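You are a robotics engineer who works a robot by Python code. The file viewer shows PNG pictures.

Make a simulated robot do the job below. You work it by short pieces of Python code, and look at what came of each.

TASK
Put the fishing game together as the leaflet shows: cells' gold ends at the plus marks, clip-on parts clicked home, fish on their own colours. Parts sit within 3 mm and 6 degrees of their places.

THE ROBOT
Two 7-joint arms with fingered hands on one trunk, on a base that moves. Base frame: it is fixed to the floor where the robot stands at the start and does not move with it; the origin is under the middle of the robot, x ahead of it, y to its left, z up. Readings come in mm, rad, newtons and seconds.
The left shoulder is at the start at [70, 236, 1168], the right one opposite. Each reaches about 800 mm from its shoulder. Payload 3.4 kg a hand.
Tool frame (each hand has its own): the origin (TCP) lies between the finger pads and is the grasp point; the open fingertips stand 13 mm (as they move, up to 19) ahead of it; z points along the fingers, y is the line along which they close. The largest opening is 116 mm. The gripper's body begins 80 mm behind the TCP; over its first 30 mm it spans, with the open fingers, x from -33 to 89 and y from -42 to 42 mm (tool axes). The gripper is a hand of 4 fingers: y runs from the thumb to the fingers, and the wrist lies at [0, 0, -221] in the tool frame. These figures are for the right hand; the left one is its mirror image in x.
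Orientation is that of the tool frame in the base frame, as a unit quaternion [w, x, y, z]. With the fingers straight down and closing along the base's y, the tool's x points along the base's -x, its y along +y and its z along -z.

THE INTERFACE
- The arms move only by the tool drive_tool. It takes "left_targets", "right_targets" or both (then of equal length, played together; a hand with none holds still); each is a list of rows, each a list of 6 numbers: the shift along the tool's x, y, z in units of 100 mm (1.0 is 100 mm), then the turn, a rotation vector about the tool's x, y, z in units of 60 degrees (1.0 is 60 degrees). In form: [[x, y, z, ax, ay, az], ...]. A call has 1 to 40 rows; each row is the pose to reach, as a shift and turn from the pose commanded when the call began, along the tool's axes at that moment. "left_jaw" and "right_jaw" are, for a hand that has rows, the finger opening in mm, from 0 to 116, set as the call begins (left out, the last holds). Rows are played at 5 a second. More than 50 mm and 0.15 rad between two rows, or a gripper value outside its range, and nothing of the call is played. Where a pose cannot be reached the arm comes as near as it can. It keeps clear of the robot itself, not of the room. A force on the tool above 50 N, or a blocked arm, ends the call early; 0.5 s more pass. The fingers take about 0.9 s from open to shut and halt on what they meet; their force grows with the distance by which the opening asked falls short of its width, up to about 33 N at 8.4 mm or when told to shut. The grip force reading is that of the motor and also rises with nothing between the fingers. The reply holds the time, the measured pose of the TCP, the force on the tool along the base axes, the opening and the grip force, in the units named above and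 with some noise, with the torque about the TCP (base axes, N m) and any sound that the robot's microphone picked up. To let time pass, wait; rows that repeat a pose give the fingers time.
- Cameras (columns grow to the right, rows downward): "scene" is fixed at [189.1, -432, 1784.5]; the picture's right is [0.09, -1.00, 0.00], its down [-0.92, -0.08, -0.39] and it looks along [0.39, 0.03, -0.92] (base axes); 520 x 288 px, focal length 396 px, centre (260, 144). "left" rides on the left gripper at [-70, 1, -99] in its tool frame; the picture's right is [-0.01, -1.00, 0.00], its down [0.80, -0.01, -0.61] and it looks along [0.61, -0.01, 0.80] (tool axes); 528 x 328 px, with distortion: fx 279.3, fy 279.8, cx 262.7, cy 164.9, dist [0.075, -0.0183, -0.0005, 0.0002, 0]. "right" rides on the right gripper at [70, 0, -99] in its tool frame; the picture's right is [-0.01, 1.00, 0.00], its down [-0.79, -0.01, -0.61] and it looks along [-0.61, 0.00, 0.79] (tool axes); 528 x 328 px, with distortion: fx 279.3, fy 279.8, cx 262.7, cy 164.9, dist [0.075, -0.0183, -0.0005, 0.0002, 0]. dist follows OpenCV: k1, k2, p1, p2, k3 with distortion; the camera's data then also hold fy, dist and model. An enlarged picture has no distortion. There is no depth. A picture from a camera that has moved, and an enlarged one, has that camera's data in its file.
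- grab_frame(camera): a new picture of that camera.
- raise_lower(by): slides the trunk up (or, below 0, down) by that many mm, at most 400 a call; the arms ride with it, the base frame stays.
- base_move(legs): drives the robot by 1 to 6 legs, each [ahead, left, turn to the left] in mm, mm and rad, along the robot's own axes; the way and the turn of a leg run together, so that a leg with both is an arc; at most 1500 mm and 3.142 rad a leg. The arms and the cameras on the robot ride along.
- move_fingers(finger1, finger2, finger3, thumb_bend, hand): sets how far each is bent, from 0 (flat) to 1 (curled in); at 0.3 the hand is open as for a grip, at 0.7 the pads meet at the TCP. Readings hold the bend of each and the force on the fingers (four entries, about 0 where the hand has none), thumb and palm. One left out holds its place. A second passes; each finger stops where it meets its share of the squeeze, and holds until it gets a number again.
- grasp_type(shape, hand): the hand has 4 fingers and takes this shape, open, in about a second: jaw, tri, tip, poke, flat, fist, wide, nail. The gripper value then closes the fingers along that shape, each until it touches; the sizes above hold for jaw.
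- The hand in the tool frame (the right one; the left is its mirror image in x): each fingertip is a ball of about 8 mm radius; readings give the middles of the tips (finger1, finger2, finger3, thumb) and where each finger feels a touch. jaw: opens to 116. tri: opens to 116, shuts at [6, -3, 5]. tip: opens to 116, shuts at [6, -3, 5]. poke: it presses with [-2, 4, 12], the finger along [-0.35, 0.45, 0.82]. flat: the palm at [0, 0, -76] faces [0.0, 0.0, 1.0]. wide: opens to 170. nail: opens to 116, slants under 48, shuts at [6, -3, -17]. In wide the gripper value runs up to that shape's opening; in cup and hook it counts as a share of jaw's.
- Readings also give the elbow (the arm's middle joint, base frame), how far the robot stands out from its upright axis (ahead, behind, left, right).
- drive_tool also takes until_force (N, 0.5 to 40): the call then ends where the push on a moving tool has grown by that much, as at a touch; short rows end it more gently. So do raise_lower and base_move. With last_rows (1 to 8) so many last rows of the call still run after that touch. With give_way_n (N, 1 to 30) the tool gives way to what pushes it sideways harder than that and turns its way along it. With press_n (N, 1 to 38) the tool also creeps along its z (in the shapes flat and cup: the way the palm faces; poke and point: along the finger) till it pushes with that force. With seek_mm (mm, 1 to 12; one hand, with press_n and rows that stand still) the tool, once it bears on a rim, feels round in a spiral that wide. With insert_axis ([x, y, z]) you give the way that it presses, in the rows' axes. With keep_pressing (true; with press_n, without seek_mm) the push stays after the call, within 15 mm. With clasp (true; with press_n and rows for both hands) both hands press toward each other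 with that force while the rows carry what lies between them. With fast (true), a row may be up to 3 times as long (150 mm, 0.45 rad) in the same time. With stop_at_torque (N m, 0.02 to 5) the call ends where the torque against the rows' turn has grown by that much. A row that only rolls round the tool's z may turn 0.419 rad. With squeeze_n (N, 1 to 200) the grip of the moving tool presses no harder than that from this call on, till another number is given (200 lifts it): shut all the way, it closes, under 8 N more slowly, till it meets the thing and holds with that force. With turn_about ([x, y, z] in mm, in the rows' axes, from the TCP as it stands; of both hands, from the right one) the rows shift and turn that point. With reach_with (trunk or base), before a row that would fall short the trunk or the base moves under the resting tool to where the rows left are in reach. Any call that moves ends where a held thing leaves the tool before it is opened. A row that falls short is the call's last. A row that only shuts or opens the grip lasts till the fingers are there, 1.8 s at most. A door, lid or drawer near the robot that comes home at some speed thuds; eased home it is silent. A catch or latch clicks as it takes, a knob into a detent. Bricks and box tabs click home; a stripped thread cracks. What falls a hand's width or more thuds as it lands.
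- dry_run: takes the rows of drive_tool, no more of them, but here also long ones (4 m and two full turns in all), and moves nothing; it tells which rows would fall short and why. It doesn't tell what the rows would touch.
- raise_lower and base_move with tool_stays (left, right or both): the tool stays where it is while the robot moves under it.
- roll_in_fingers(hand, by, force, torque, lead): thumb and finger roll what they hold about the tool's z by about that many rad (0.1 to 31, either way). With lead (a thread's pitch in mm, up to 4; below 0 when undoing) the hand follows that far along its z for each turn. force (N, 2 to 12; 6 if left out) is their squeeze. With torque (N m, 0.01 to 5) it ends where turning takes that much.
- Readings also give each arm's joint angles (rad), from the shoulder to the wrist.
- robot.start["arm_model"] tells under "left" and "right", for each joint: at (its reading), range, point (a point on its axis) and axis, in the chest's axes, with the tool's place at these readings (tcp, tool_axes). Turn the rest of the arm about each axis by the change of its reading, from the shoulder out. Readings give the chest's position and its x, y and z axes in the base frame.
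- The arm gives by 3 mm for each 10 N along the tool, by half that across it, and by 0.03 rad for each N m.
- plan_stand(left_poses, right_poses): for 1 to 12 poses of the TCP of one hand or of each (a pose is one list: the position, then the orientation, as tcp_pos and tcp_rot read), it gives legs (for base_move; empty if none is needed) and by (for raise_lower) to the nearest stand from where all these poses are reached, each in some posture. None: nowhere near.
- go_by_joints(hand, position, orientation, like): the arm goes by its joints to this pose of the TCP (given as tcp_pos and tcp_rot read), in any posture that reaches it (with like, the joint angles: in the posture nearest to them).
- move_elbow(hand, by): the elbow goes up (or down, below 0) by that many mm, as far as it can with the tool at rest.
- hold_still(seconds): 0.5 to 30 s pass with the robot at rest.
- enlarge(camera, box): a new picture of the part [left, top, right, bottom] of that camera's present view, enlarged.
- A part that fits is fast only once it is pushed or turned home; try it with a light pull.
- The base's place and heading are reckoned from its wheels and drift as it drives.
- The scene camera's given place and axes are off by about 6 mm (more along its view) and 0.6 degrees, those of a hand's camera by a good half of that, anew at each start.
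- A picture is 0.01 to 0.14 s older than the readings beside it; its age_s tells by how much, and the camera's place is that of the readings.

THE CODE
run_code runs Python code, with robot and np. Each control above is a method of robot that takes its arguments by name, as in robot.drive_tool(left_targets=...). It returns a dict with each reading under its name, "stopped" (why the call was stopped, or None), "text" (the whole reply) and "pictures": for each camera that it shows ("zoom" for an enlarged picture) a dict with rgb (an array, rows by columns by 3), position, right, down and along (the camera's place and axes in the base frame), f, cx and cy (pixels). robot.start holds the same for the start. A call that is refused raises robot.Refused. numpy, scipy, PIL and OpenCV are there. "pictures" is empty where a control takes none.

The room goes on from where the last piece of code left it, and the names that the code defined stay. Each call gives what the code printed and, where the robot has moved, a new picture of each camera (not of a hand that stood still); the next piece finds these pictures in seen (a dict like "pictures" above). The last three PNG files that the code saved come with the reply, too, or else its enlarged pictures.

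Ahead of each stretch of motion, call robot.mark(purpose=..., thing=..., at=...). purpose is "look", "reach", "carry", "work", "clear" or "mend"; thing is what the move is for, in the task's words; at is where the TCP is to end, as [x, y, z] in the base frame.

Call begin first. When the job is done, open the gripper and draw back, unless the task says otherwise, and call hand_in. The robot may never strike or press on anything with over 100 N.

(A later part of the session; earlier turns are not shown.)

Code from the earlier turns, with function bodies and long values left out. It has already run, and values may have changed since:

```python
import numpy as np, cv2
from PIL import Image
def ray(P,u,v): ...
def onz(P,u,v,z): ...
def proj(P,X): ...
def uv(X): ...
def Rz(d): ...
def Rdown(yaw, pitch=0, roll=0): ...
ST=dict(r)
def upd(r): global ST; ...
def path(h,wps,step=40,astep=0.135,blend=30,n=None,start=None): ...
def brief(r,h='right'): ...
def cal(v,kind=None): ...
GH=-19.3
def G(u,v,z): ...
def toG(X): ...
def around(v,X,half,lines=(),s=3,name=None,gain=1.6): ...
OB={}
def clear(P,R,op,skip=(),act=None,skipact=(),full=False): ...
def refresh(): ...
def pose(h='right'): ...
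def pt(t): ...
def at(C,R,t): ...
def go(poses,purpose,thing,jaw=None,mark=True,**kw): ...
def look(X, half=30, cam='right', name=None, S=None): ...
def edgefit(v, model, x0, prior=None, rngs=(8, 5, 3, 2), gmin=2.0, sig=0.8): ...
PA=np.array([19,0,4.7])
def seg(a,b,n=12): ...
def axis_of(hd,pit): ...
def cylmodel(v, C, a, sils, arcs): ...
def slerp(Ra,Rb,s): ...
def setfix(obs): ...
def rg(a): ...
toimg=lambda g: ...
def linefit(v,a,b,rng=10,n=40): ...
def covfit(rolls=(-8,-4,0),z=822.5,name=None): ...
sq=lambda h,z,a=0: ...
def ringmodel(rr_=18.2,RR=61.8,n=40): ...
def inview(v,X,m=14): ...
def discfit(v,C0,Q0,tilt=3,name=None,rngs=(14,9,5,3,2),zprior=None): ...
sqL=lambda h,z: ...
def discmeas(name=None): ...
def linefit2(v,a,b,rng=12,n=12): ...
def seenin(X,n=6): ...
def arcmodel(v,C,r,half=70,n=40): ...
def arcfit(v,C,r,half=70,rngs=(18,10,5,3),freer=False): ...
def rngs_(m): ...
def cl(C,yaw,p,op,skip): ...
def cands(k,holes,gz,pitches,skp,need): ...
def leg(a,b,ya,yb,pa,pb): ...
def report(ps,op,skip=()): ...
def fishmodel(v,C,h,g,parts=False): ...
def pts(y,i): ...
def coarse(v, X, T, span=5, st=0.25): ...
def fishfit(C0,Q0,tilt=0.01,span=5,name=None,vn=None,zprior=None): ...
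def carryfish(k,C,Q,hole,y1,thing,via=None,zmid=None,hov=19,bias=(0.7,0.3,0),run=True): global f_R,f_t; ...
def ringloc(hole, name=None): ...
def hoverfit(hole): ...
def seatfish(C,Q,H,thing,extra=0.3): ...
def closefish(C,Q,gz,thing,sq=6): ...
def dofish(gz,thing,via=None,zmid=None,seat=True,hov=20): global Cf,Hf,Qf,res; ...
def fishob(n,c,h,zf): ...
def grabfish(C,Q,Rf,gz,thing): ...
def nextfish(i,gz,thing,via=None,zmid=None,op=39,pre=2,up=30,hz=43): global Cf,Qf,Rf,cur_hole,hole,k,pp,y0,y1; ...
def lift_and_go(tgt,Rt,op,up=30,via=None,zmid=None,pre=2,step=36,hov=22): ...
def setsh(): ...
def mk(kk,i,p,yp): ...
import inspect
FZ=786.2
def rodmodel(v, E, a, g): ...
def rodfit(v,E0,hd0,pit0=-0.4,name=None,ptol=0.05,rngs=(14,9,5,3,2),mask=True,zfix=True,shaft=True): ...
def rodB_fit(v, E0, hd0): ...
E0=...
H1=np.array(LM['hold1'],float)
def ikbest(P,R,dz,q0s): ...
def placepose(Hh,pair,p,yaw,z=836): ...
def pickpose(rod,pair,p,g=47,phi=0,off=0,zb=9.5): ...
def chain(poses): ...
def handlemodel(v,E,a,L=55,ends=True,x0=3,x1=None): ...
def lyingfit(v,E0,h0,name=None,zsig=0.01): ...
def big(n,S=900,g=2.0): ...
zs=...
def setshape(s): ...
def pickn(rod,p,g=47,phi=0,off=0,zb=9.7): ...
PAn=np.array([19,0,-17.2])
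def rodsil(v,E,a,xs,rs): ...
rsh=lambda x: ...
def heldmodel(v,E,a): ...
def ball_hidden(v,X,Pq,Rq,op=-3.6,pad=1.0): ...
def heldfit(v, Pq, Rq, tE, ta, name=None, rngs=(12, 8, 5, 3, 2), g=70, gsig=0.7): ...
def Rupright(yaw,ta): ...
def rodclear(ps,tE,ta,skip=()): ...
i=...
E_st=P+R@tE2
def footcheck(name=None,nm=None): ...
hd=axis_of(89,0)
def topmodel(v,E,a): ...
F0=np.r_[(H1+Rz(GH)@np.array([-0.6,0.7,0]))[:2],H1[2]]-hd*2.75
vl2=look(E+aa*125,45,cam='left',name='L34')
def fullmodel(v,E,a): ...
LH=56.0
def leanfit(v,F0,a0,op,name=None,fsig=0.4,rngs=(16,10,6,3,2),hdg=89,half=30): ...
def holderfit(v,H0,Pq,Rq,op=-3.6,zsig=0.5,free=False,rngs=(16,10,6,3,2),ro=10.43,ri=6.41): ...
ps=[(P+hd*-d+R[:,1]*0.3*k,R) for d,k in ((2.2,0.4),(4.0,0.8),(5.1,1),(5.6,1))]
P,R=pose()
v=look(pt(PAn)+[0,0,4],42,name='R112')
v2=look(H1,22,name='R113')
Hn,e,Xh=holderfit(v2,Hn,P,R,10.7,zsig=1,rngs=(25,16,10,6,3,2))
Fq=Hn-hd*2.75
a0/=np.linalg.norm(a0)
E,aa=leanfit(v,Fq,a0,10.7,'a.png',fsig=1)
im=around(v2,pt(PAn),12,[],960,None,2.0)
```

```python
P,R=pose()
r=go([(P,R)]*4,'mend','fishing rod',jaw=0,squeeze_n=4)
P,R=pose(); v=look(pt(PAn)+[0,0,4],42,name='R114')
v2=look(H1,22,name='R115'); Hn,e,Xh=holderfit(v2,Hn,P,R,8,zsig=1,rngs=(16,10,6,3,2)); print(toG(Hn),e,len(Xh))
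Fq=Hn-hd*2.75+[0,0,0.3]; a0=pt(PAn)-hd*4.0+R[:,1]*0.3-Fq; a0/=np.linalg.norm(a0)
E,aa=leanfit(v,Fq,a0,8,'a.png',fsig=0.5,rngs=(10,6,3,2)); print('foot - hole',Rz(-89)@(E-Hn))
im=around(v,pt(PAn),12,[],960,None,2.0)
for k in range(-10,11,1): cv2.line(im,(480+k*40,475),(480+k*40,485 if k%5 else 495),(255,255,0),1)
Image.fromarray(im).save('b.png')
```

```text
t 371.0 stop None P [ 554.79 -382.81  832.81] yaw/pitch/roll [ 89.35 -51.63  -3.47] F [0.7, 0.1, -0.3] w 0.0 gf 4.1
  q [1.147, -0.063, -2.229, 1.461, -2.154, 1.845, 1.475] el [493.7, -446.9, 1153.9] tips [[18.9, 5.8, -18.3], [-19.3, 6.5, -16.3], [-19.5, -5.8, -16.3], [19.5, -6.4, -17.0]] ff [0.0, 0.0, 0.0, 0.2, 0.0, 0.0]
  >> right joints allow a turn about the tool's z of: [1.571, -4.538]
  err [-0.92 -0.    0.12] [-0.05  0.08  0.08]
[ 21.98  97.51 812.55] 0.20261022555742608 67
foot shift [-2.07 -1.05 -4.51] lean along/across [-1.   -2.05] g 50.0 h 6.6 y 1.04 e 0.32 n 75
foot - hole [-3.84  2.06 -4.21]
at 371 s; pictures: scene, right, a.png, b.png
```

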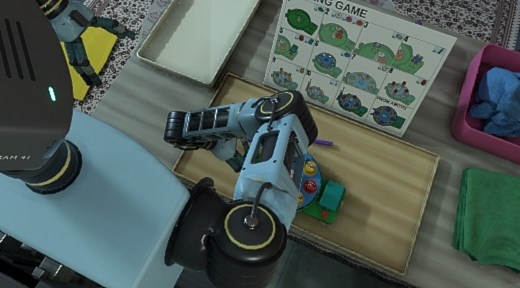

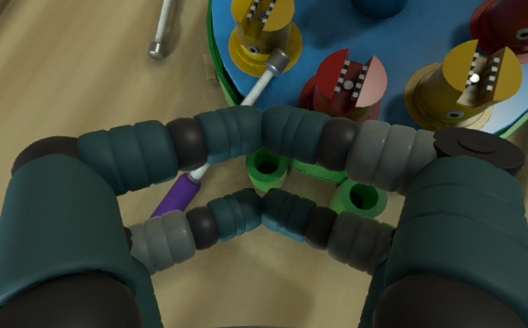

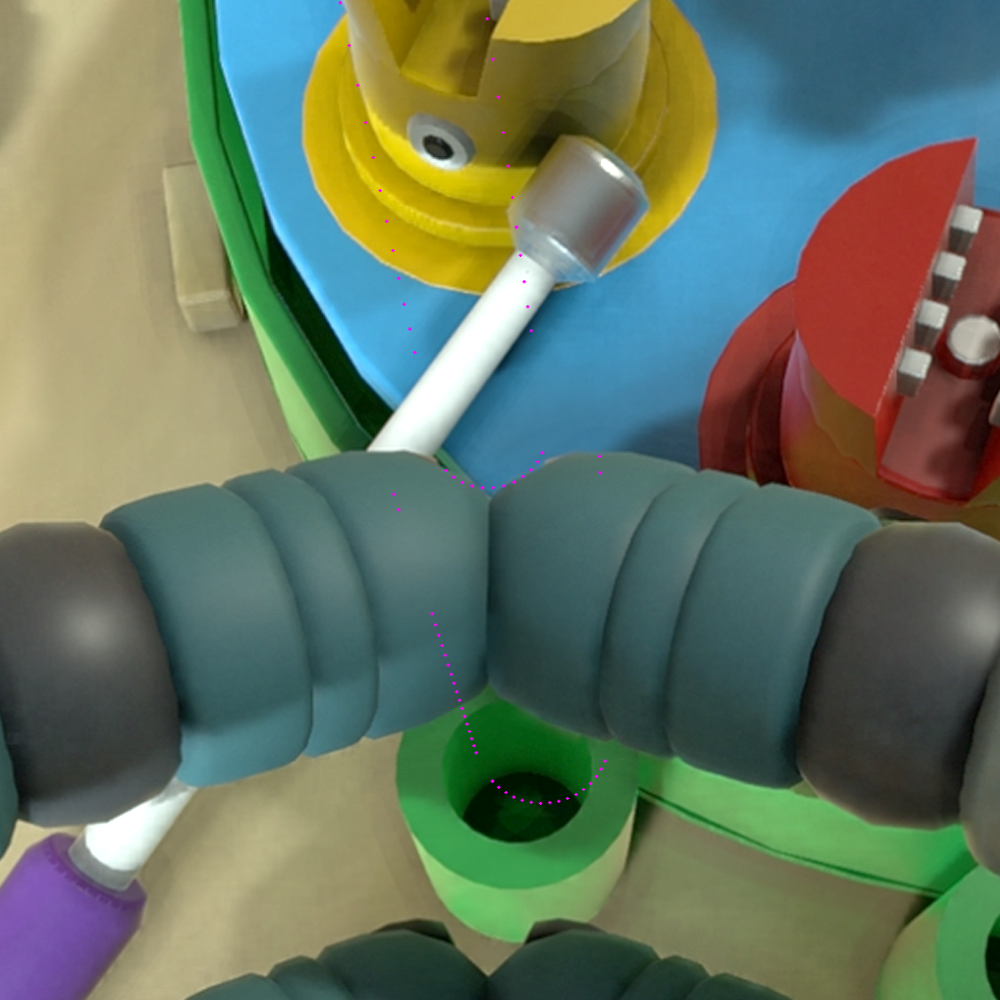

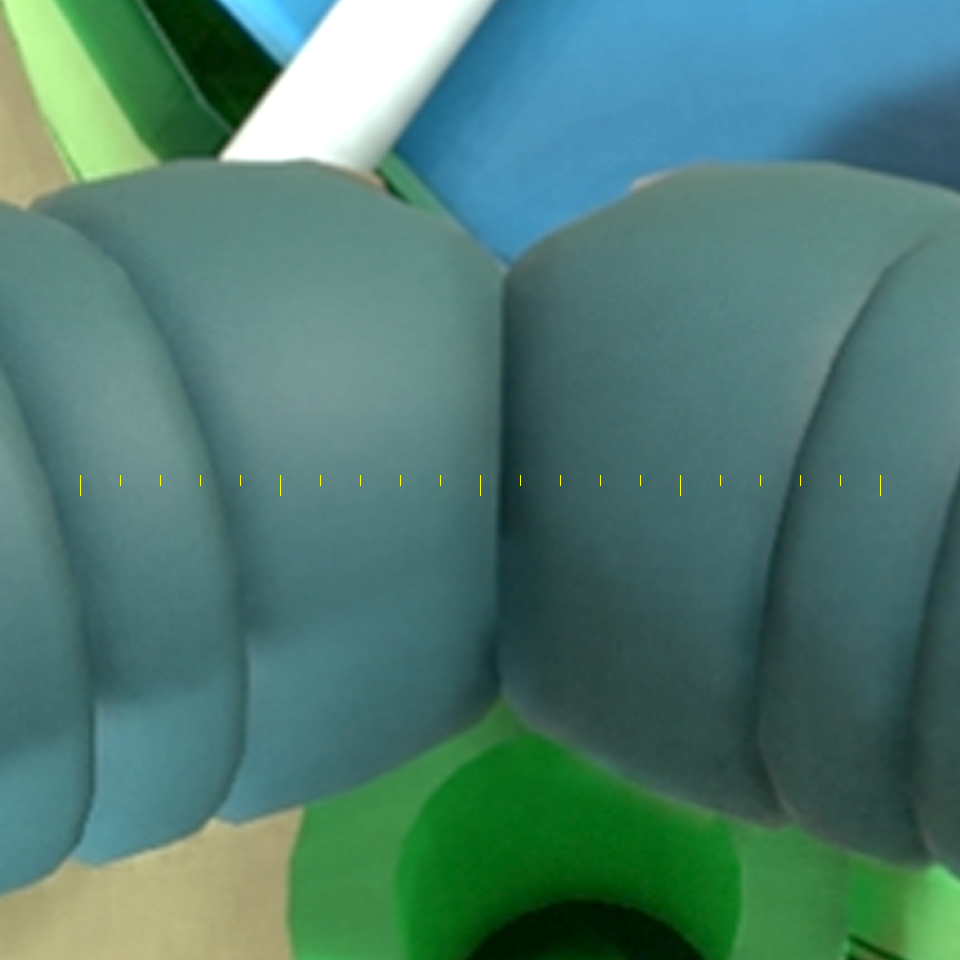

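```python
print(r['text'])
P,R=pose()
v=look(G(45,95,815),75,name='R116'); around(v,G(45,95,815),70,[],1300,'a.png',1.6)
vl=look(G(55,90,815),90,cam='left',name='L35'); around(vl,G(55,90,815),80,[],1200,'b.png',1.4)
vs=look(G(55,90,815),110,cam='scene',name='S22'); around(vs,G(55,90,815),110,[],1000,'c.png',1.3)
```

```text
t: 371.0
left_tcp_pos: [657.9, -52.4, 1070.8]
left_tcp_rot: [-0.212, -0.556, 0.789, -0.151]
left_wrist_force: [0.5, -0.7, -0.3]
left_mean force: [-0.17, 0.02, 0.08]
left_ft_torque: [0.02, -0.01, -0.03]
left_gripper_width: 115.7
left_grasp_force: 0.1
left_shape: jaw
left_bend: [0.3, 0.3, 0.3, 0.3]
left_finger forces: [0.0, 0.0, 0.0, 0.0, 0.0, 0.0]
left_fingertips: [[-18.6, 66.3, 4.5], [19.5, 65.9, 5.1], [18.4, -66.5, 4.8], [-19.7, -65.4, 4.9]]
left_joint angles: [1.285, 1.649, -1.377, 2.335, -1.189, 1.166, 0.588]
left_elbow: [515.3, 298.0, 1287.7]
right_tcp_pos: [556.9, -382.6, 834.3]
right_tcp_rot: [0.291, 0.641, -0.632, 0.324]
right_wrist_force: [0.7, 0.1, -0.3]
right_mean force: [-0.11, 0.31, 0.27]
right_ft_torque: [0.0, 0.03, 0.0]
right_gripper_width: 0.0
right_grasp_force: 4.1
right_shape: nail
right_bend: [0.76, 0.76, 0.76, 0.55]
right_finger forces: [0.0, 0.0, 0.0, 0.2, 0.0, 0.0]
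right_fingertips: [[18.9, 5.8, -18.3], [-19.3, 6.5, -16.3], [-19.5, -5.8, -16.3], [19.5, -6.4, -17.0]]
right_joint angles: [1.147, -0.063, -2.229, 1.461, -2.154, 1.845, 1.475]
right_elbow: [493.7, -446.9, 1153.9]
right joints allow a turn about the tool's z of: [1.571, -4.538]
trunk travel left (down, up): [-791.0, 149.0]
robot x, y, heading: [265.3, -155.6, -0.351]
stands out: [409.0, 263.0, 578.0, 296.0]
chest position: [270.1, -154.5, 1284.5]
chest axes: [[0.9402, -0.3405, -0.0019], [0.3405, 0.9402, -0.0015], [0.0023, 0.0007, 1.0]]
at 371 s; pictures: a.png, b.png, c.png
```

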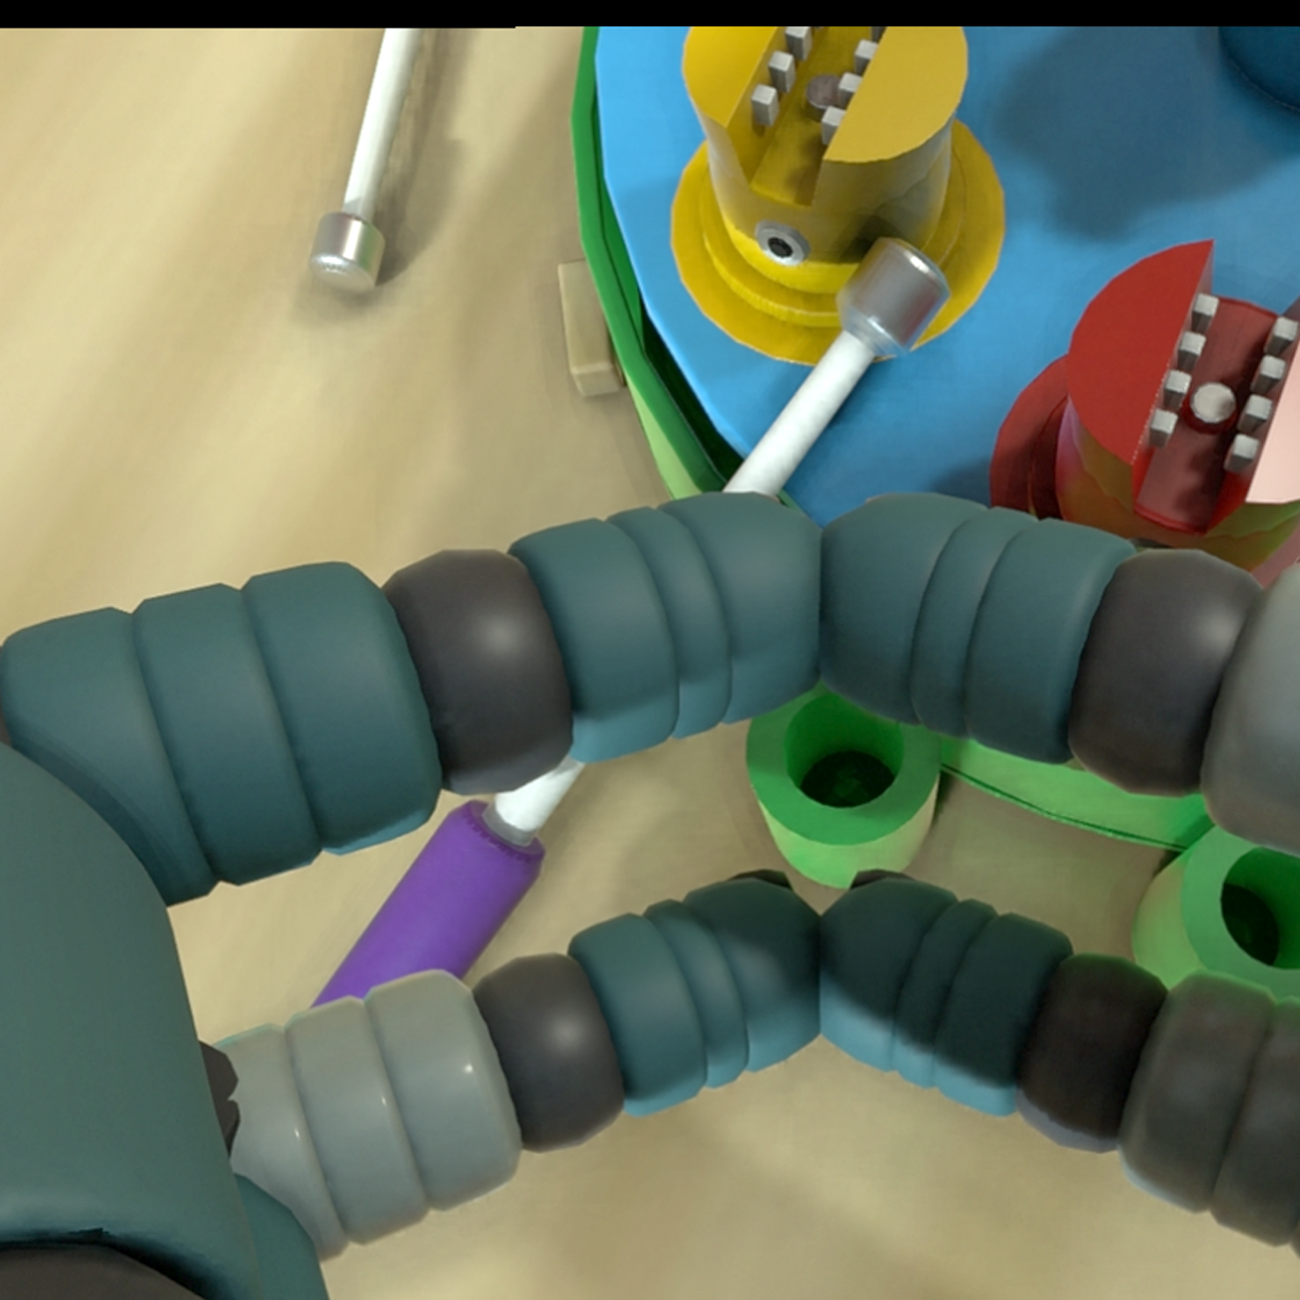

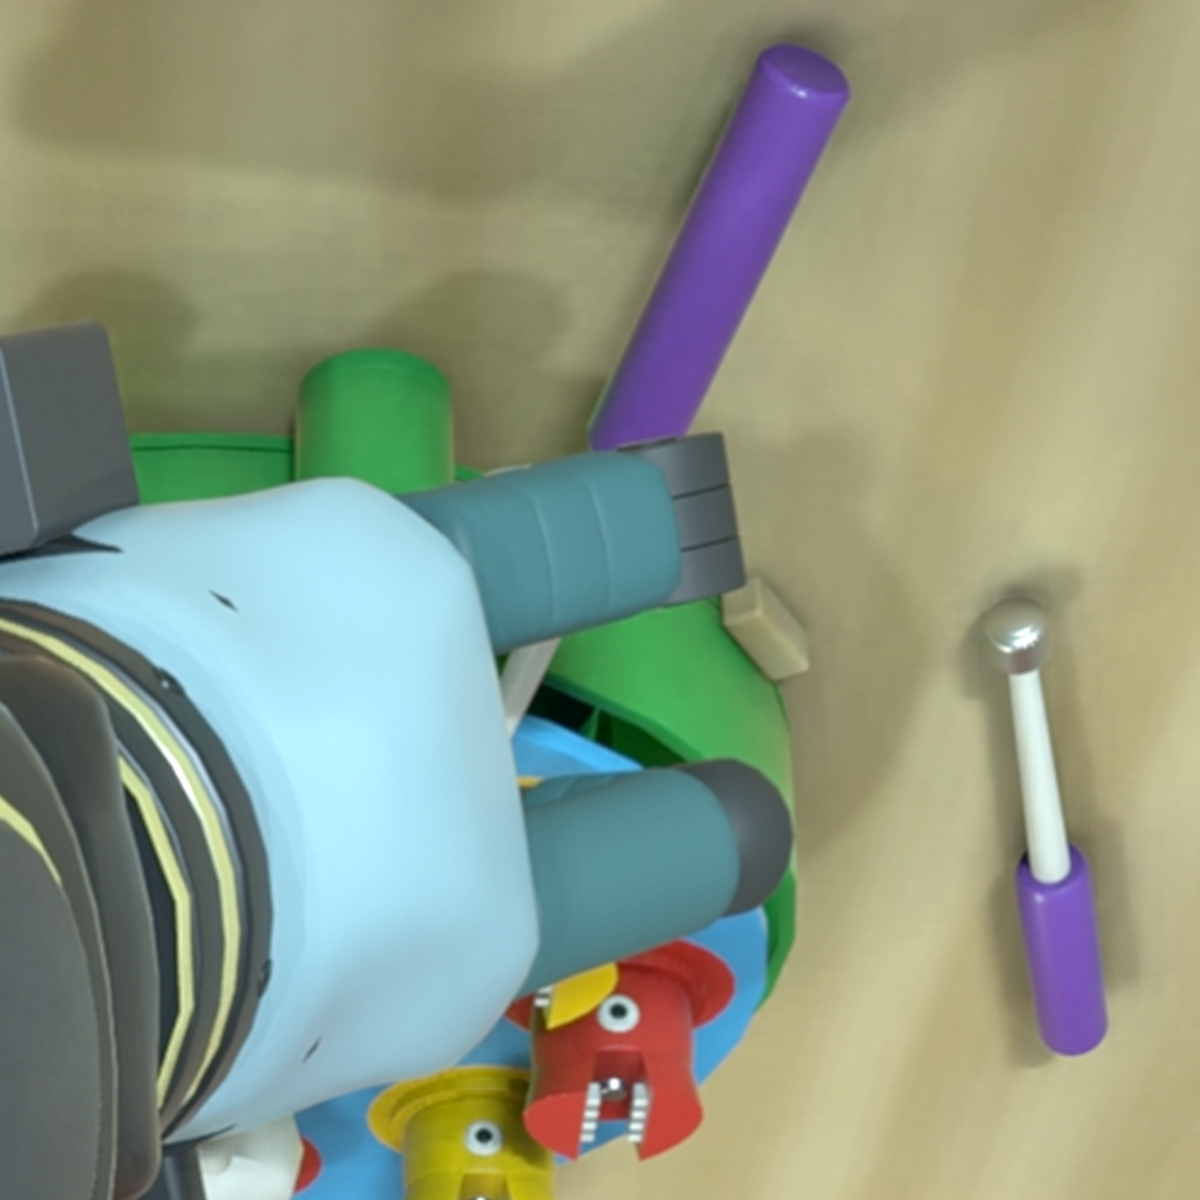

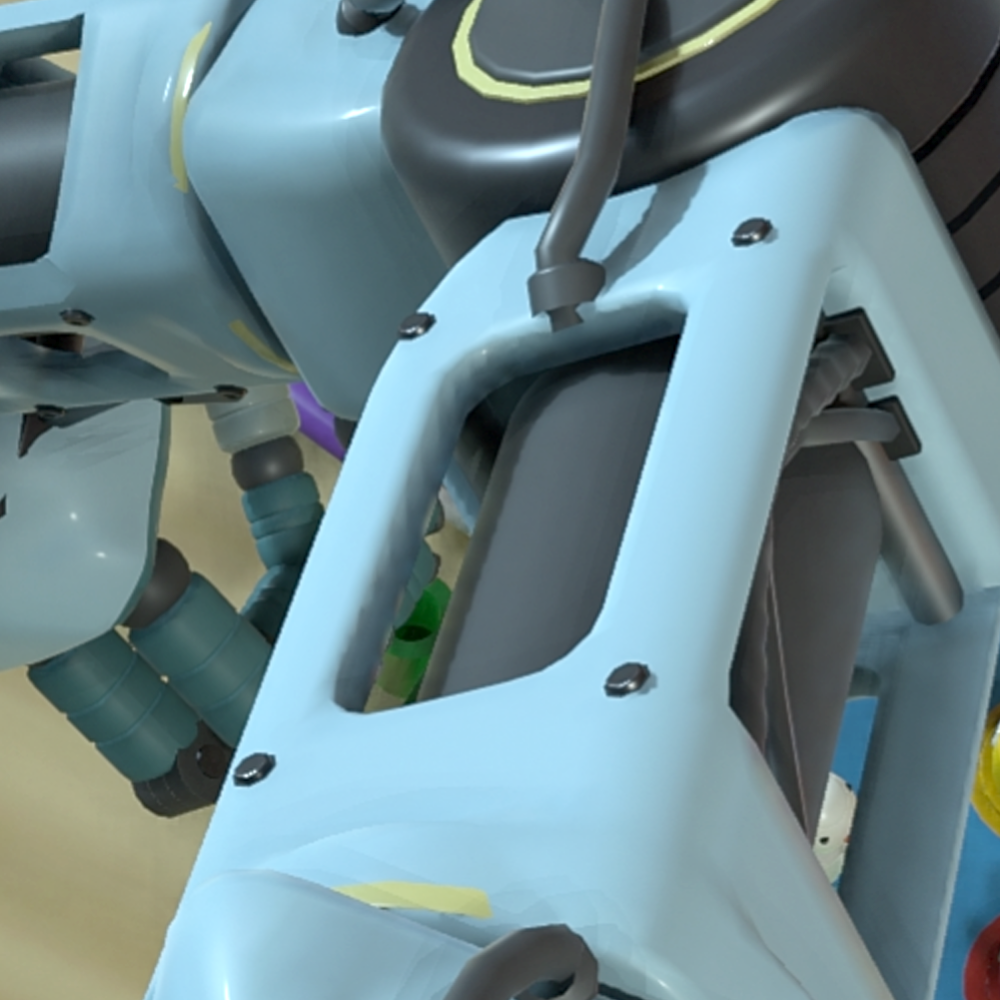

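```python
P,R=pose(); v=cal('R116'); vl=cal('L35')
def pix2(v,X,half,S,uv):
    c=proj(v,X); d=(np.array(X)-v['position'])@v['along']; h=half*v['f']/d
    return c-h+np.array(uv,float)*2*h/S
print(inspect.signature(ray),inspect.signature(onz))
E0=onz(vl,pix2(vl,G(55,90,815),80,1200,(803,76)),FZ+5.7)+Rz(GH)@np.array([-2,0,0]); print(toG(E0))
# the tip: on the ray of the right camera, 125 mm from the foot
uv=pix2(v,G(45,95,815),70,1300,(893,297)); zs=np.arange(810,850,0.2); Xs=np.array([onz(v,uv,z) for z in zs]); i=np.abs(np.linalg.norm(Xs-E0,axis=1)-125).argmin(); print(toG(Xs[i]))
uv=pix2(v,G(45,95,815),70,1300,(508,826)); Xs2=np.array([onz(v,uv,z) for z in np.arange(795,830,0.2)]); j=np.abs(np.linalg.norm(Xs2-E0,axis=1)-56).argmin(); print(toG(Xs2[j]))
a0=Xs[i]-E0; a0/=np.linalg.norm(a0)
def freefit(v,E0,a0,op,name=None,rngs=(16,10,6,3,2),half=60,sig=2.0,zsig=None,ends=True):
    P,R=pose(); h0=np.degrees(np.arctan2(a0[1],a0[0])); p0=np.degrees(np.arcsin(a0[2]))
    def model(y):
        E,a=y[:3],axis_of(y[3],y[4])
        xs=np.linspace(60,116,30); X1,T1=rodsil(v,E,a,xs,rsh(xs))
        xs=np.linspace(3,53,30); X2,T2=rodsil(v,E,a,xs,np.full(30,6.0))
        A_=[(LH,3.1,55,10)] if (v['position']-E-a*56)@a>0 else [(LH-0.6,5.8,55,10)]
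        if (v['position']-E)@a>0 and ends: A_+=[(0.6,5.8,55,14)]
        X3,T3=cylmodel(v,E,a,[],A_)
        return np.vstack([X1,X2,X3]),np.vstack([T1,T2,T3])
    y=np.r_[E0,h0,p0]; Hh,Wd=v['rgb'].shape[:2]
    for it in range(2):
        X0=model(y)[0]; p=proj(v,X0); m=~ball_hidden(v,X0,P,R,op,pad=1.5)&(p[:,0]>14)&(p[:,1]>14)&(p[:,0]<Wd-14)&(p[:,1]<Hh-14)
        m&=v['rgb'][np.clip(p[:,1].astype(int)-8,0,Hh-1),np.clip(p[:,0].astype(int),0,Wd-1)].sum(1)>0
        mod=lambda y:tuple(z[m] for z in model(y))
        y,e=edgefit(v,mod,y,lambda y:(y[:3]-E0)/np.array([sig,sig,zsig or sig])*0.3,rngs if it==0 else (5,3,2))
    a=axis_of(y[3],y[4])
    if name: around(v,y[:3]+a*60,half,[mod(y)[0]],1100,name,1.6)
    print('E',toG(y[:3]).round(2),'heading',round(y[3],2),'incl',round(y[4],2),'e',round(e,2),'n',m.sum())
    return y[:3],a
EB,aB=freefit(v,E0,a0,-4,'a.png',zsig=0.7)
around(vl,EB+aB*50,60,[seg(EB,EB+aB*128,60)],900,'b.png',1.4)
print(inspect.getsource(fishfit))
```

```text
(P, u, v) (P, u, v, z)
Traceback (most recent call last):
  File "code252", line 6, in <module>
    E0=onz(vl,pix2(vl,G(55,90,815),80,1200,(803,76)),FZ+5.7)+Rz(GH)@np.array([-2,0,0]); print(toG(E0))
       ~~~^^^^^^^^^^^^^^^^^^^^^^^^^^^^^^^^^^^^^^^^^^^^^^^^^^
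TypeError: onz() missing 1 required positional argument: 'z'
at 371 s; pictures: none, as the robot has not moved
```

```python
E0=onz(vl,*pix2(vl,G(55,90,815),80,1200,(803,76)),FZ+5.7)+Rz(GH)@np.array([-2,0,0]); print(toG(E0))
uv=pix2(v,G(45,95,815),70,1300,(893,297)); zs=np.arange(810,850,0.2); Xs=np.array([onz(v,*uv,z) for z in zs]); i=np.abs(np.linalg.norm(Xs-E0,axis=1)-125).argmin(); print(toG(Xs[i]),np.linalg.norm(Xs-E0,axis=1)[[0,i,-1]])
uv=pix2(v,G(45,95,815),70,1300,(508,826)); Xs2=np.array([onz(v,*uv,z) for z in np.arange(795,830,0.2)]); j=np.abs(np.linalg.norm(Xs2-E0,axis=1)-56).argmin(); print(toG(Xs2[j]))
a0=Xs[i]-E0; a0/=np.linalg.norm(a0)
def freefit(v,E0,a0,op,name=None,rngs=(16,10,6,3,2),half=60,sig=2.0,zsig=None,ends=True):
    P,R=pose(); h0=np.degrees(np.arctan2(a0[1],a0[0])); p0=np.degrees(np.arcsin(a0[2]))
    def model(y):
        E,a=y[:3],axis_of(y[3],y[4])
        xs=np.linspace(60,116,30); X1,T1=rodsil(v,E,a,xs,rsh(xs))
        xs=np.linspace(3,53,30); X2,T2=rodsil(v,E,a,xs,np.full(30,6.0))
        A_=[(LH,3.1,55,10)] if (v['position']-E0-a0*56)@a0>0 else [(LH-0.6,5.8,55,10)]
        if (v['position']-E0)@a0>0 and ends: A_+=[(0.6,5.8,55,14)]
        X3,T3=cylmodel(v,E,a,[],A_)
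        return np.vstack([X1,X2,X3]),np.vstack([T1,T2,T3])
    y=np.r_[E0,h0,p0]; Hh,Wd=v['rgb'].shape[:2]
    for it in range(2):
        X0=model(y)[0]; p=proj(v,X0); m=~ball_hidden(v,X0,P,R,op,pad=1.5)&(p[:,0]>14)&(p[:,1]>14)&(p[:,0]<Wd-14)&(p[:,1]<Hh-14)
        m&=v['rgb'][np.clip(p[:,1].astype(int)-8,0,Hh-1),np.clip(p[:,0].astype(int),0,Wd-1)].sum(1)>0
        mod=lambda y:tuple(z[m] for z in model(y))
        y,e=edgefit(v,mod,y,lambda y:(y[:3]-E0)/np.array([sig,sig,zsig or sig])*0.3,rngs if it==0 else (5,3,2))
    a=axis_of(y[3],y[4])
    if name: around(v,y[:3]+a*60,half,[mod(y)[0]],1100,name,1.6)
    print('E',toG(y[:3]).round(2),'heading',round(y[3],2),'incl',round(y[4],2),'e',round(e,2),'n',m.sum())
    return y[:3],a
EB,aB=freefit(v,E0,a0,-4,'a.png',zsig=0.7)
around(vl,EB+aB*50,60,[seg(EB,EB+aB*128,60)],900,'b.png',1.4)
```

```text
[ 72.14 165.61 791.9 ]
[ 33.76  50.8  823.  ] [129.49 124.98 121.81]
[ 51.92 117.93 813.2 ]
E [ 70.85 170.89 795.12] heading -128.27 incl 17.04 e 0.04 n 37
at 371 s; pictures: a.png, b.png
```

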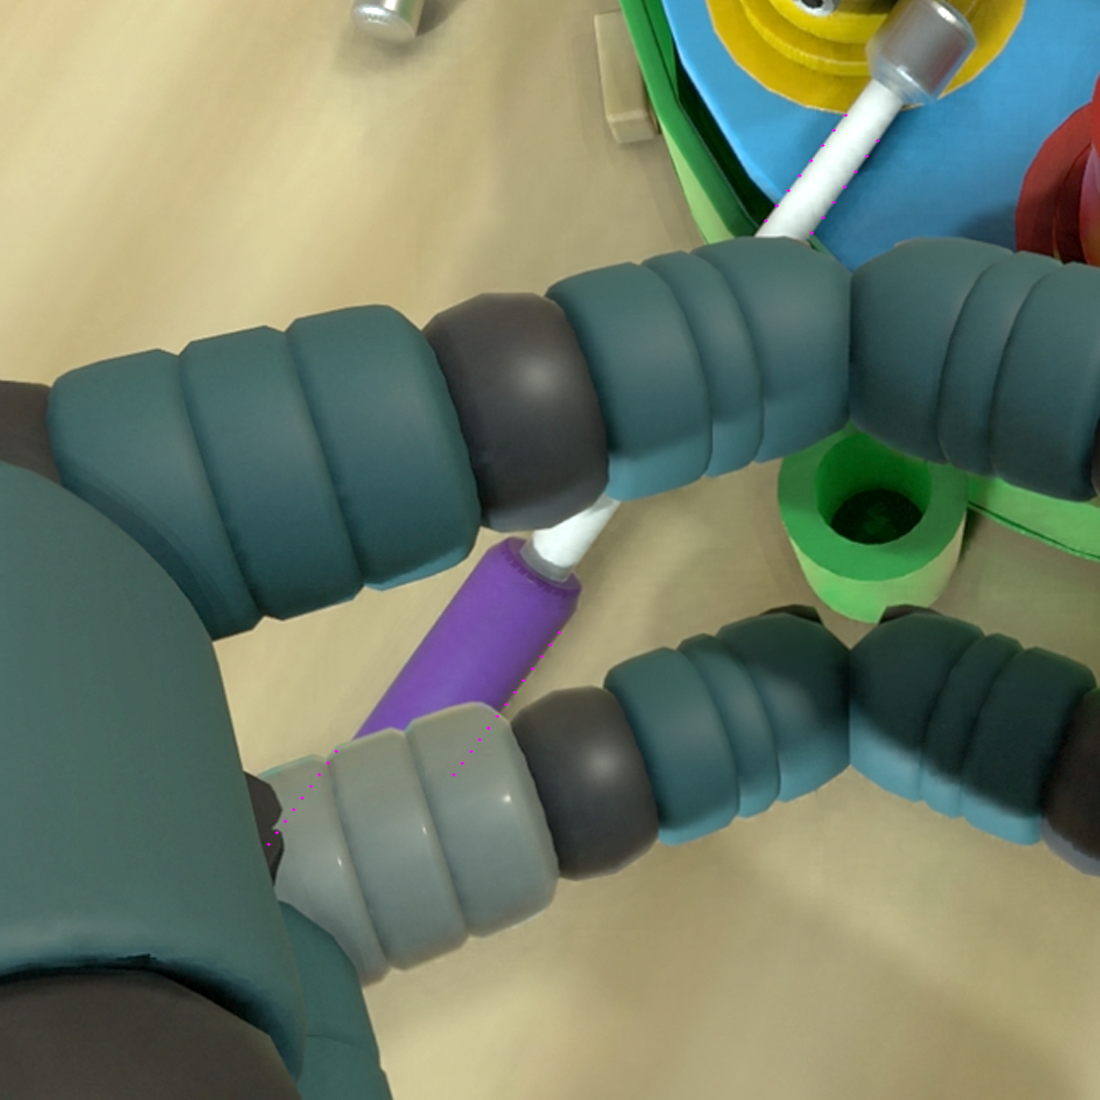

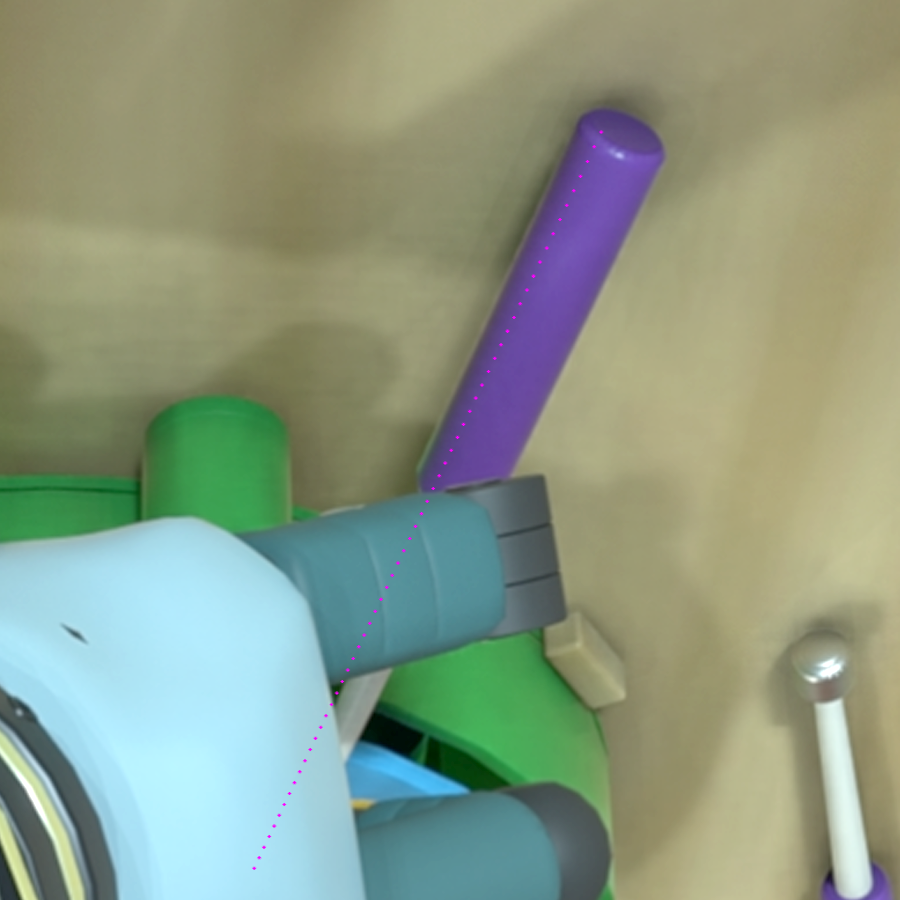

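```python
EB=G(71,167.5,791.9); aB=axis_of(-128.2,19.3)
def rodob(n,E,a):
    def f(X):
        t=np.clip((X-E)@a,0,128); d=np.linalg.norm(X-E-t[:,None]*a,axis=1); return d-np.where(t<58,6,np.where(t>116,5,3))
    OB[n]=f
rodob('rodB',EB,aB)
def picks(E,a,g,beta,h=0,tp=PA):
    hd_=np.degrees(np.arctan2(a[1],a[0])); inc=np.degrees(np.arcsin(a[2])); R_=Rdown(hd_+180,beta-inc)
    n=np.cross(R_[:,1],a); n*=np.sign(n[2]); return at(E+a*g+n*h,R_,tp)
setshape('tip')
Pg,Rg=picks(EB,aB,46,45); print(clear(Pg,Rg,24,full=True,skip=('rodB',)),clear(Pg,Rg,24))
Ps=Pg+[0,0,40]; print('open',clear(Ps,Rg,116,full=True))
print(ikbest(Pg,Rg,115,[np.array(ST['right_joint angles'])])[1:4])
setshape('nail')
P,R=pose(); A0=pt(PAn); As=Ps+Rg@PAn
wps=[at(A0+hd*8+[0,0,22],slerp(R,Rg,0.12),PAn),at((A0+As)/2+hd*6+[0,0,20],slerp(R,Rg,0.55),PAn),(Ps,Rg)]
ps=path('right',wps,step=30,astep=0.135,blend=15); report(ps,0)
```

```text
[(7.2, 'duckends', 'cam'), (11.5, 'floor', 'At'), (12.9, 'F1', 'cam'), (14.3, 'duck', 'cam')] (5.9, 'rodB', 'At')
open [(33.4, 'duckends', 'cam'), (38.6, 'duckhead', 'cam'), (43.6, 'duck', 'cam'), (47.7, 'hold2', 'At')]
(np.float64(-0.6727973707214714), np.float64(0.0010051561599102718), array([ 1.05,  0.78, -1.84,  1.84, -2.15,  0.65,  1.57]))
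13 [(24.7, 'hold1'), (38.8, 'F2'), (41.2, 'F2'), (43.4, 'F2'), (45.7, 'F2'), (47.8, 'F2'), (49.8, 'F2'), (51.3, 'F2'), (49.4, 'rodB'), (47.1, 'rodB'), (44.7, 'rodB'), (37.0, 'duckends'), (33.4, 'duckends')]
at 371 s; pictures: scene
```

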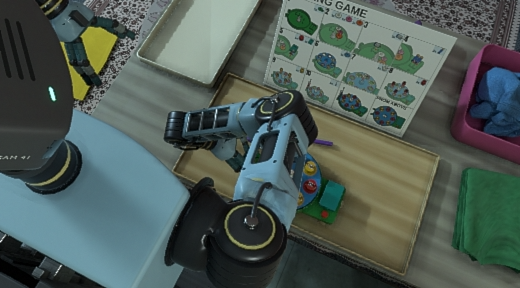

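```python
setshape('tip'); Pg,Rg=picks(EB,aB,46,41.5); print(clear(Pg,Rg,24,full=True,skip=('rodB',))); Ps=Pg+[0,0,34]; print(clear(Ps,Rg,116,full=True))
setshape('nail'); P,R=pose(); A0=pt(PAn); As=Ps+Rg@PAn
wps=[at(A0+hd*6+[0,0,18],slerp(R,Rg,0.14),PAn),at((A0+As)/2+hd*4+[0,0,14],slerp(R,Rg,0.55),PAn),(Ps,Rg)]
ps=path('right',wps,step=30,astep=0.135,blend=15)
if report(ps,0):
    r=go(ps,'mend','fishing rod')
    r=upd(robot.grasp_type(shape='tip',hand='right')); setshape('tip'); brief(r); refresh()
    v=look(EB+aB*55,75,name='R117')
    EB,aB=freefit(v,EB,aB,116,'a.png',zsig=0.7,rngs=(25,16,10,6,3,2))
```

```text
[(11.5, 'floor', 'At'), (12.5, 'duckends', 'cam'), (16.1, 'hold1', 'At'), (18.6, 'F1', 'cam')]
[(35.2, 'duckends', 'cam'), (41.4, 'duckhead', 'cam'), (44.3, 'hold2', 'At'), (45.4, 'duck', 'cam')]
13 [(22.3, 'hold1'), (33.1, 'F2'), (36.1, 'F2'), (38.2, 'F2'), (40.4, 'F2'), (43.0, 'F2'), (45.6, 'F2'), (44.7, 'rodB'), (42.8, 'rodB'), (41.0, 'rodB'), (39.3, 'rodB'), (38.3, 'duckends'), (35.2, 'duckends')]
t 374.1 stop None P [ 605.18 -356.57  853.36] yaw/pitch/roll [51.65 22.04 -0.21] F [0.2, 1.3, -0.3] w 0.0 gf 4.4
  q [1.089, 0.791, -1.775, 1.93, -2.129, 0.822, 1.607] el [368.4, -628.9, 1184.1] tips [[18.9, 5.8, -18.3], [-19.3, 6.5, -16.3], [-19.5, -5.8, -16.3], [19.5, -6.4, -17.0]] ff [0.1, 0.0, 0.0, 0.0, 0.0, 0.0]
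  >> right joints allow a turn about the tool's z of: [2.269, -5.236]
  err [-0.47 -1.66  0.72] [-0.25 -0.05 -0.22]
t 375.0 stop None P [ 605.18 -356.57  853.36] yaw/pitch/roll [51.65 22.04 -0.21] F [-0.1, 0.7, -0.3] w 111.4 gf 0.0
  q [1.089, 0.792, -1.775, 1.93, -2.129, 0.82, 1.607] el [368.4, -628.9, 1184.1] tips [[19.1, 60.0, 5.4], [-19.0, 60.0, 4.8], [-18.5, -59.7, 6.1], [18.5, -64.1, 5.0]] ff [0.1, 0.0, 0.0, 0.0, 0.1, 0.0]
E [ 71.72 166.76 790.8 ] heading -129.43 incl 17.58 e 0.28 n 92
at 375 s; pictures: scene, right, a.png
```

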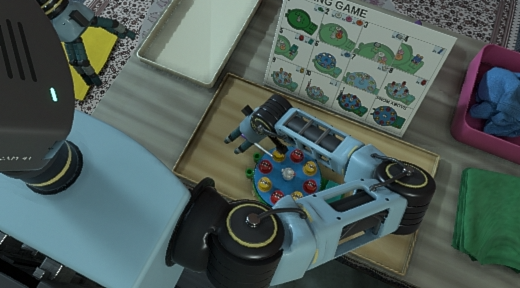

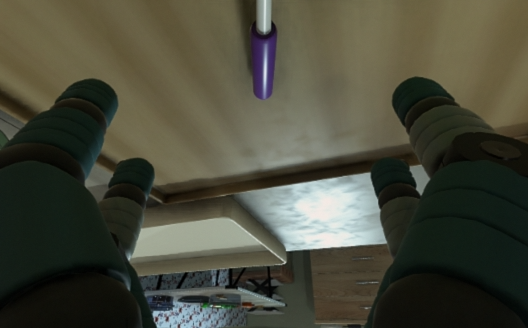

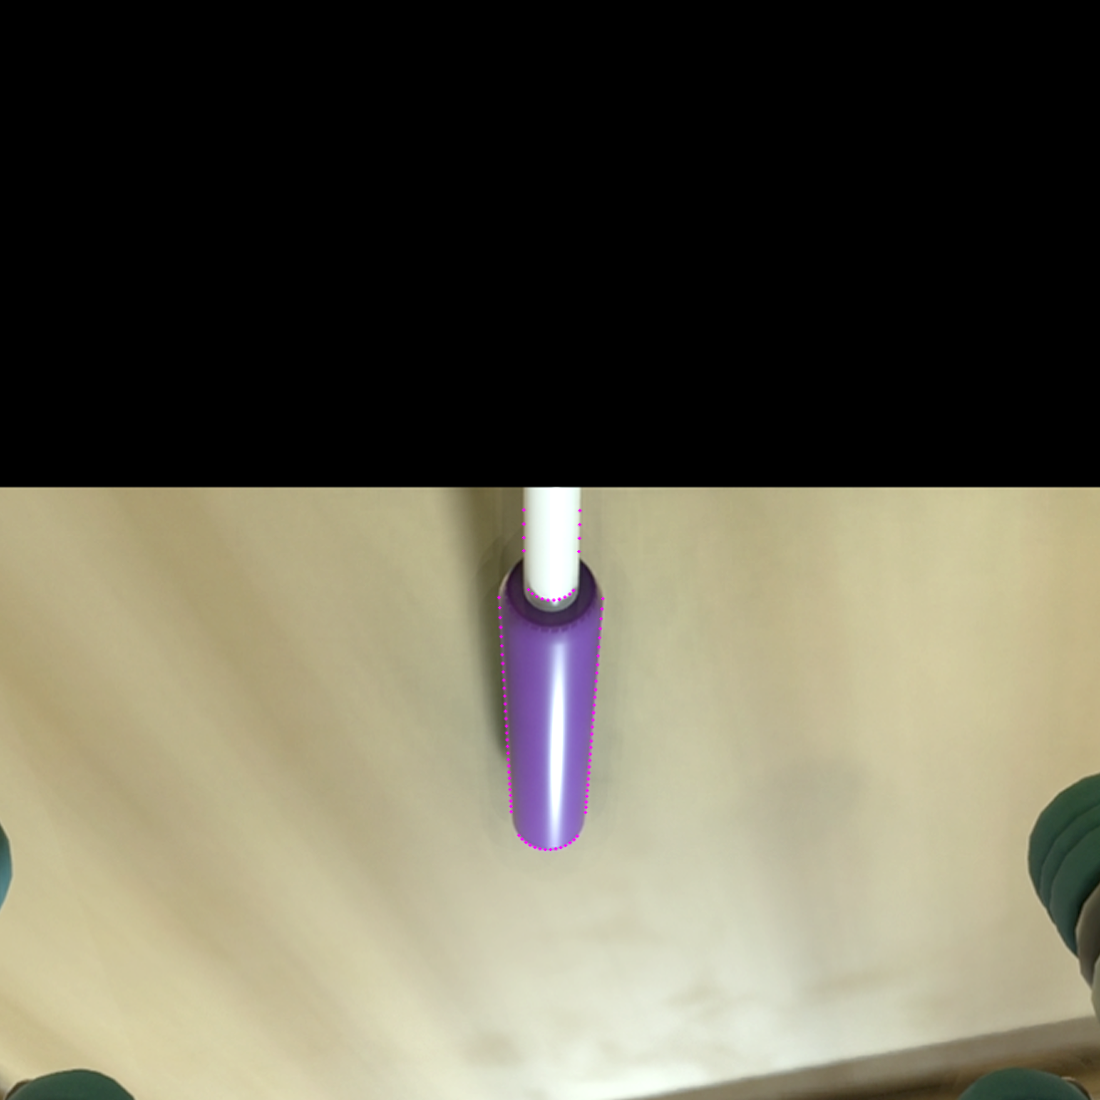

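```python
EBm=np.r_[EB[:2],791.3]; aBm=axis_of(-129.3,18.6); rodob('rodB',EBm,aBm)
Pg,Rg=picks(EBm,aBm,46,41,h=1.0); P,R=pose()
ps=[(P+(Pg-P)*k,slerp(R,Rg,min(1,k*1.3))) for k in (0.05,0.16,0.36,0.6,0.82,0.95,1)]
report(ps,24)
r=go(ps,'mend','fishing rod',jaw=24,until_force=3)
def relpinch(E,a,tp=PA):
    P,R=pose(); A=pt(tp); g=(A-E)@a; d=E+a*g-A; n=np.cross(R[:,1],a); n*=np.sign(n@R[:,2]); n/=np.linalg.norm(n)
    print('g',round(g,1),'h',round(d@n,2),'y',round(d@R[:,1],2),'beta',round(np.degrees(np.arcsin(-a@R[:,2])),1),'swing',round(np.degrees(np.arcsin(a@R[:,1])),2)); return g,d@n,d@R[:,1],n
def sidefit(v,E0,a0,op,name=None,rngs=(16,10,6,3,2),half=36,gsig=1.0,base=True,xh=(3,52),tp=PA):
    # outlines of shaft and handle, the foot's arc and the handle's upper rim
    P,R=pose(); e1=np.cross(a0,v['along']); e1/=np.linalg.norm(e1); e2=np.cross(a0,e1); C0=E0+a0*46
    def un(y):
        a=a0+np.radians(y[3])*e1+np.radians(y[4])*e2; a/=np.linalg.norm(a); return C0+y[0]*a0+y[1]*e1+y[2]*e2-46*a,a
    def model(y):
        E,a=un(y); xs=np.linspace(66,116,30); X1,T1=rodsil(v,E,a,xs,rsh(xs))
        xs=np.linspace(*xh,30); X2,T2=rodsil(v,E,a,xs,np.full(30,6.0))
        X3,T3=cylmodel(v,E,a,[],[(0.6,5.8,60,16)] if xh[0]<5 else [])if xh[0]<5 else (np.zeros((0,3)),np.zeros((0,3)))
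        Xs=[X1,X2,X3];Ts=[T1,T2,T3]
        if base:
            X4,T4=cylmodel(v,E,a,[],[(LT,-RT,88,30)]); k=np.r_[0:7,23:30]; Xs.append(X4[k]); Ts.append(T4[k])
        return np.vstack(Xs),np.vstack(Ts)
    y=np.zeros(5); Hh,Wd=v['rgb'].shape[:2]
    for it in range(2):
        X0=model(y)[0]; p=proj(v,X0); m=~ball_hidden(v,X0,P,R,op,pad=0.8)&(p[:,0]>14)&(p[:,1]>14)&(p[:,0]<Wd-14)&(p[:,1]<Hh-14)
        m&=v['rgb'][np.clip(p[:,1].astype(int)-8,0,Hh-1),np.clip(p[:,0].astype(int),0,Wd-1)].sum(1)>0
        mod=lambda y:tuple(z[m] for z in model(y))
        y,e=edgefit(v,mod,y,lambda y:np.r_[y[0]/gsig*0.3,y[1:3]/3*0.3,y[3:5]/4*0.3],rngs if it==0 else (5,3,2))
    E,a=un(y)
    if name: around(v,E+a*46,half,[mod(y)[0]],1000,name,1.6)
    print('E',toG(E).round(2),'heading',round(np.degrees(np.arctan2(a[1],a[0])),2),'incl',round(np.degrees(np.arcsin(a[2])),2),'e',round(e,2),'n',m.sum())
    relpinch(E,a,tp); return E,a
LT,RT=55.0,5.9
v=look(pt(PA),45,name='R118')
EB,aB=sidefit(v,EBm,aBm,24,'a.png',half=26)
EB2,aB2=sidefit(v,EB,aB,24,None,base=False)
vl=look(pt(PA),45,cam='left',name='L36'); around(vl,pt(PA),40,[seg(EB,EB+aB*128,60),pt(PA)+np.outer([-20,20],Rg[:,1])],1000,'b.png',1.4)
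```

```text
7 [(24.4, 'rodB'), (20.6, 'rodB'), (15.5, 'rodB'), (10.4, 'rodB'), (7.1, 'rodB'), (6.1, 'rodB'), (5.9, 'rodB')]
t 377.3 stop None P [ 606.89 -354.76  818.3 ] yaw/pitch/roll [50.69 22.74 -0.04] F [0.7, 0.1, -0.2] w 24.5 gf 0.1
  q [1.038, 0.747, -1.808, 1.834, -2.178, 0.738, 1.621] el [372.7, -622.5, 1168.8] tips [[18.6, 17.8, 4.1], [-19.1, 18.6, 3.5], [-19.1, -17.5, 4.0], [19.0, -18.9, 4.0]] ff [0.0, 0.1, 0.0, 0.1, 0.0, 0.0]
  >> right joints allow a turn about the tool's z of: [2.443, -5.236]
  err [ 1.16  0.68 -0.2 ] [ 0.23 -0.25 -0.02]
E [ 72.94 169.45 789.06] heading -129.41 incl 19.6 e 0.22 n 126
g 48.2 h 1.49 y 0.33 beta 42.3 swing 0.07
E [ 73.36 170.5  788.29] heading -129.44 incl 20.25 e 0.18 n 116
g 49.5 h 1.27 y 0.33 beta 43.0 swing 0.1
at 377 s; pictures: scene, right, a.png, b.png
```

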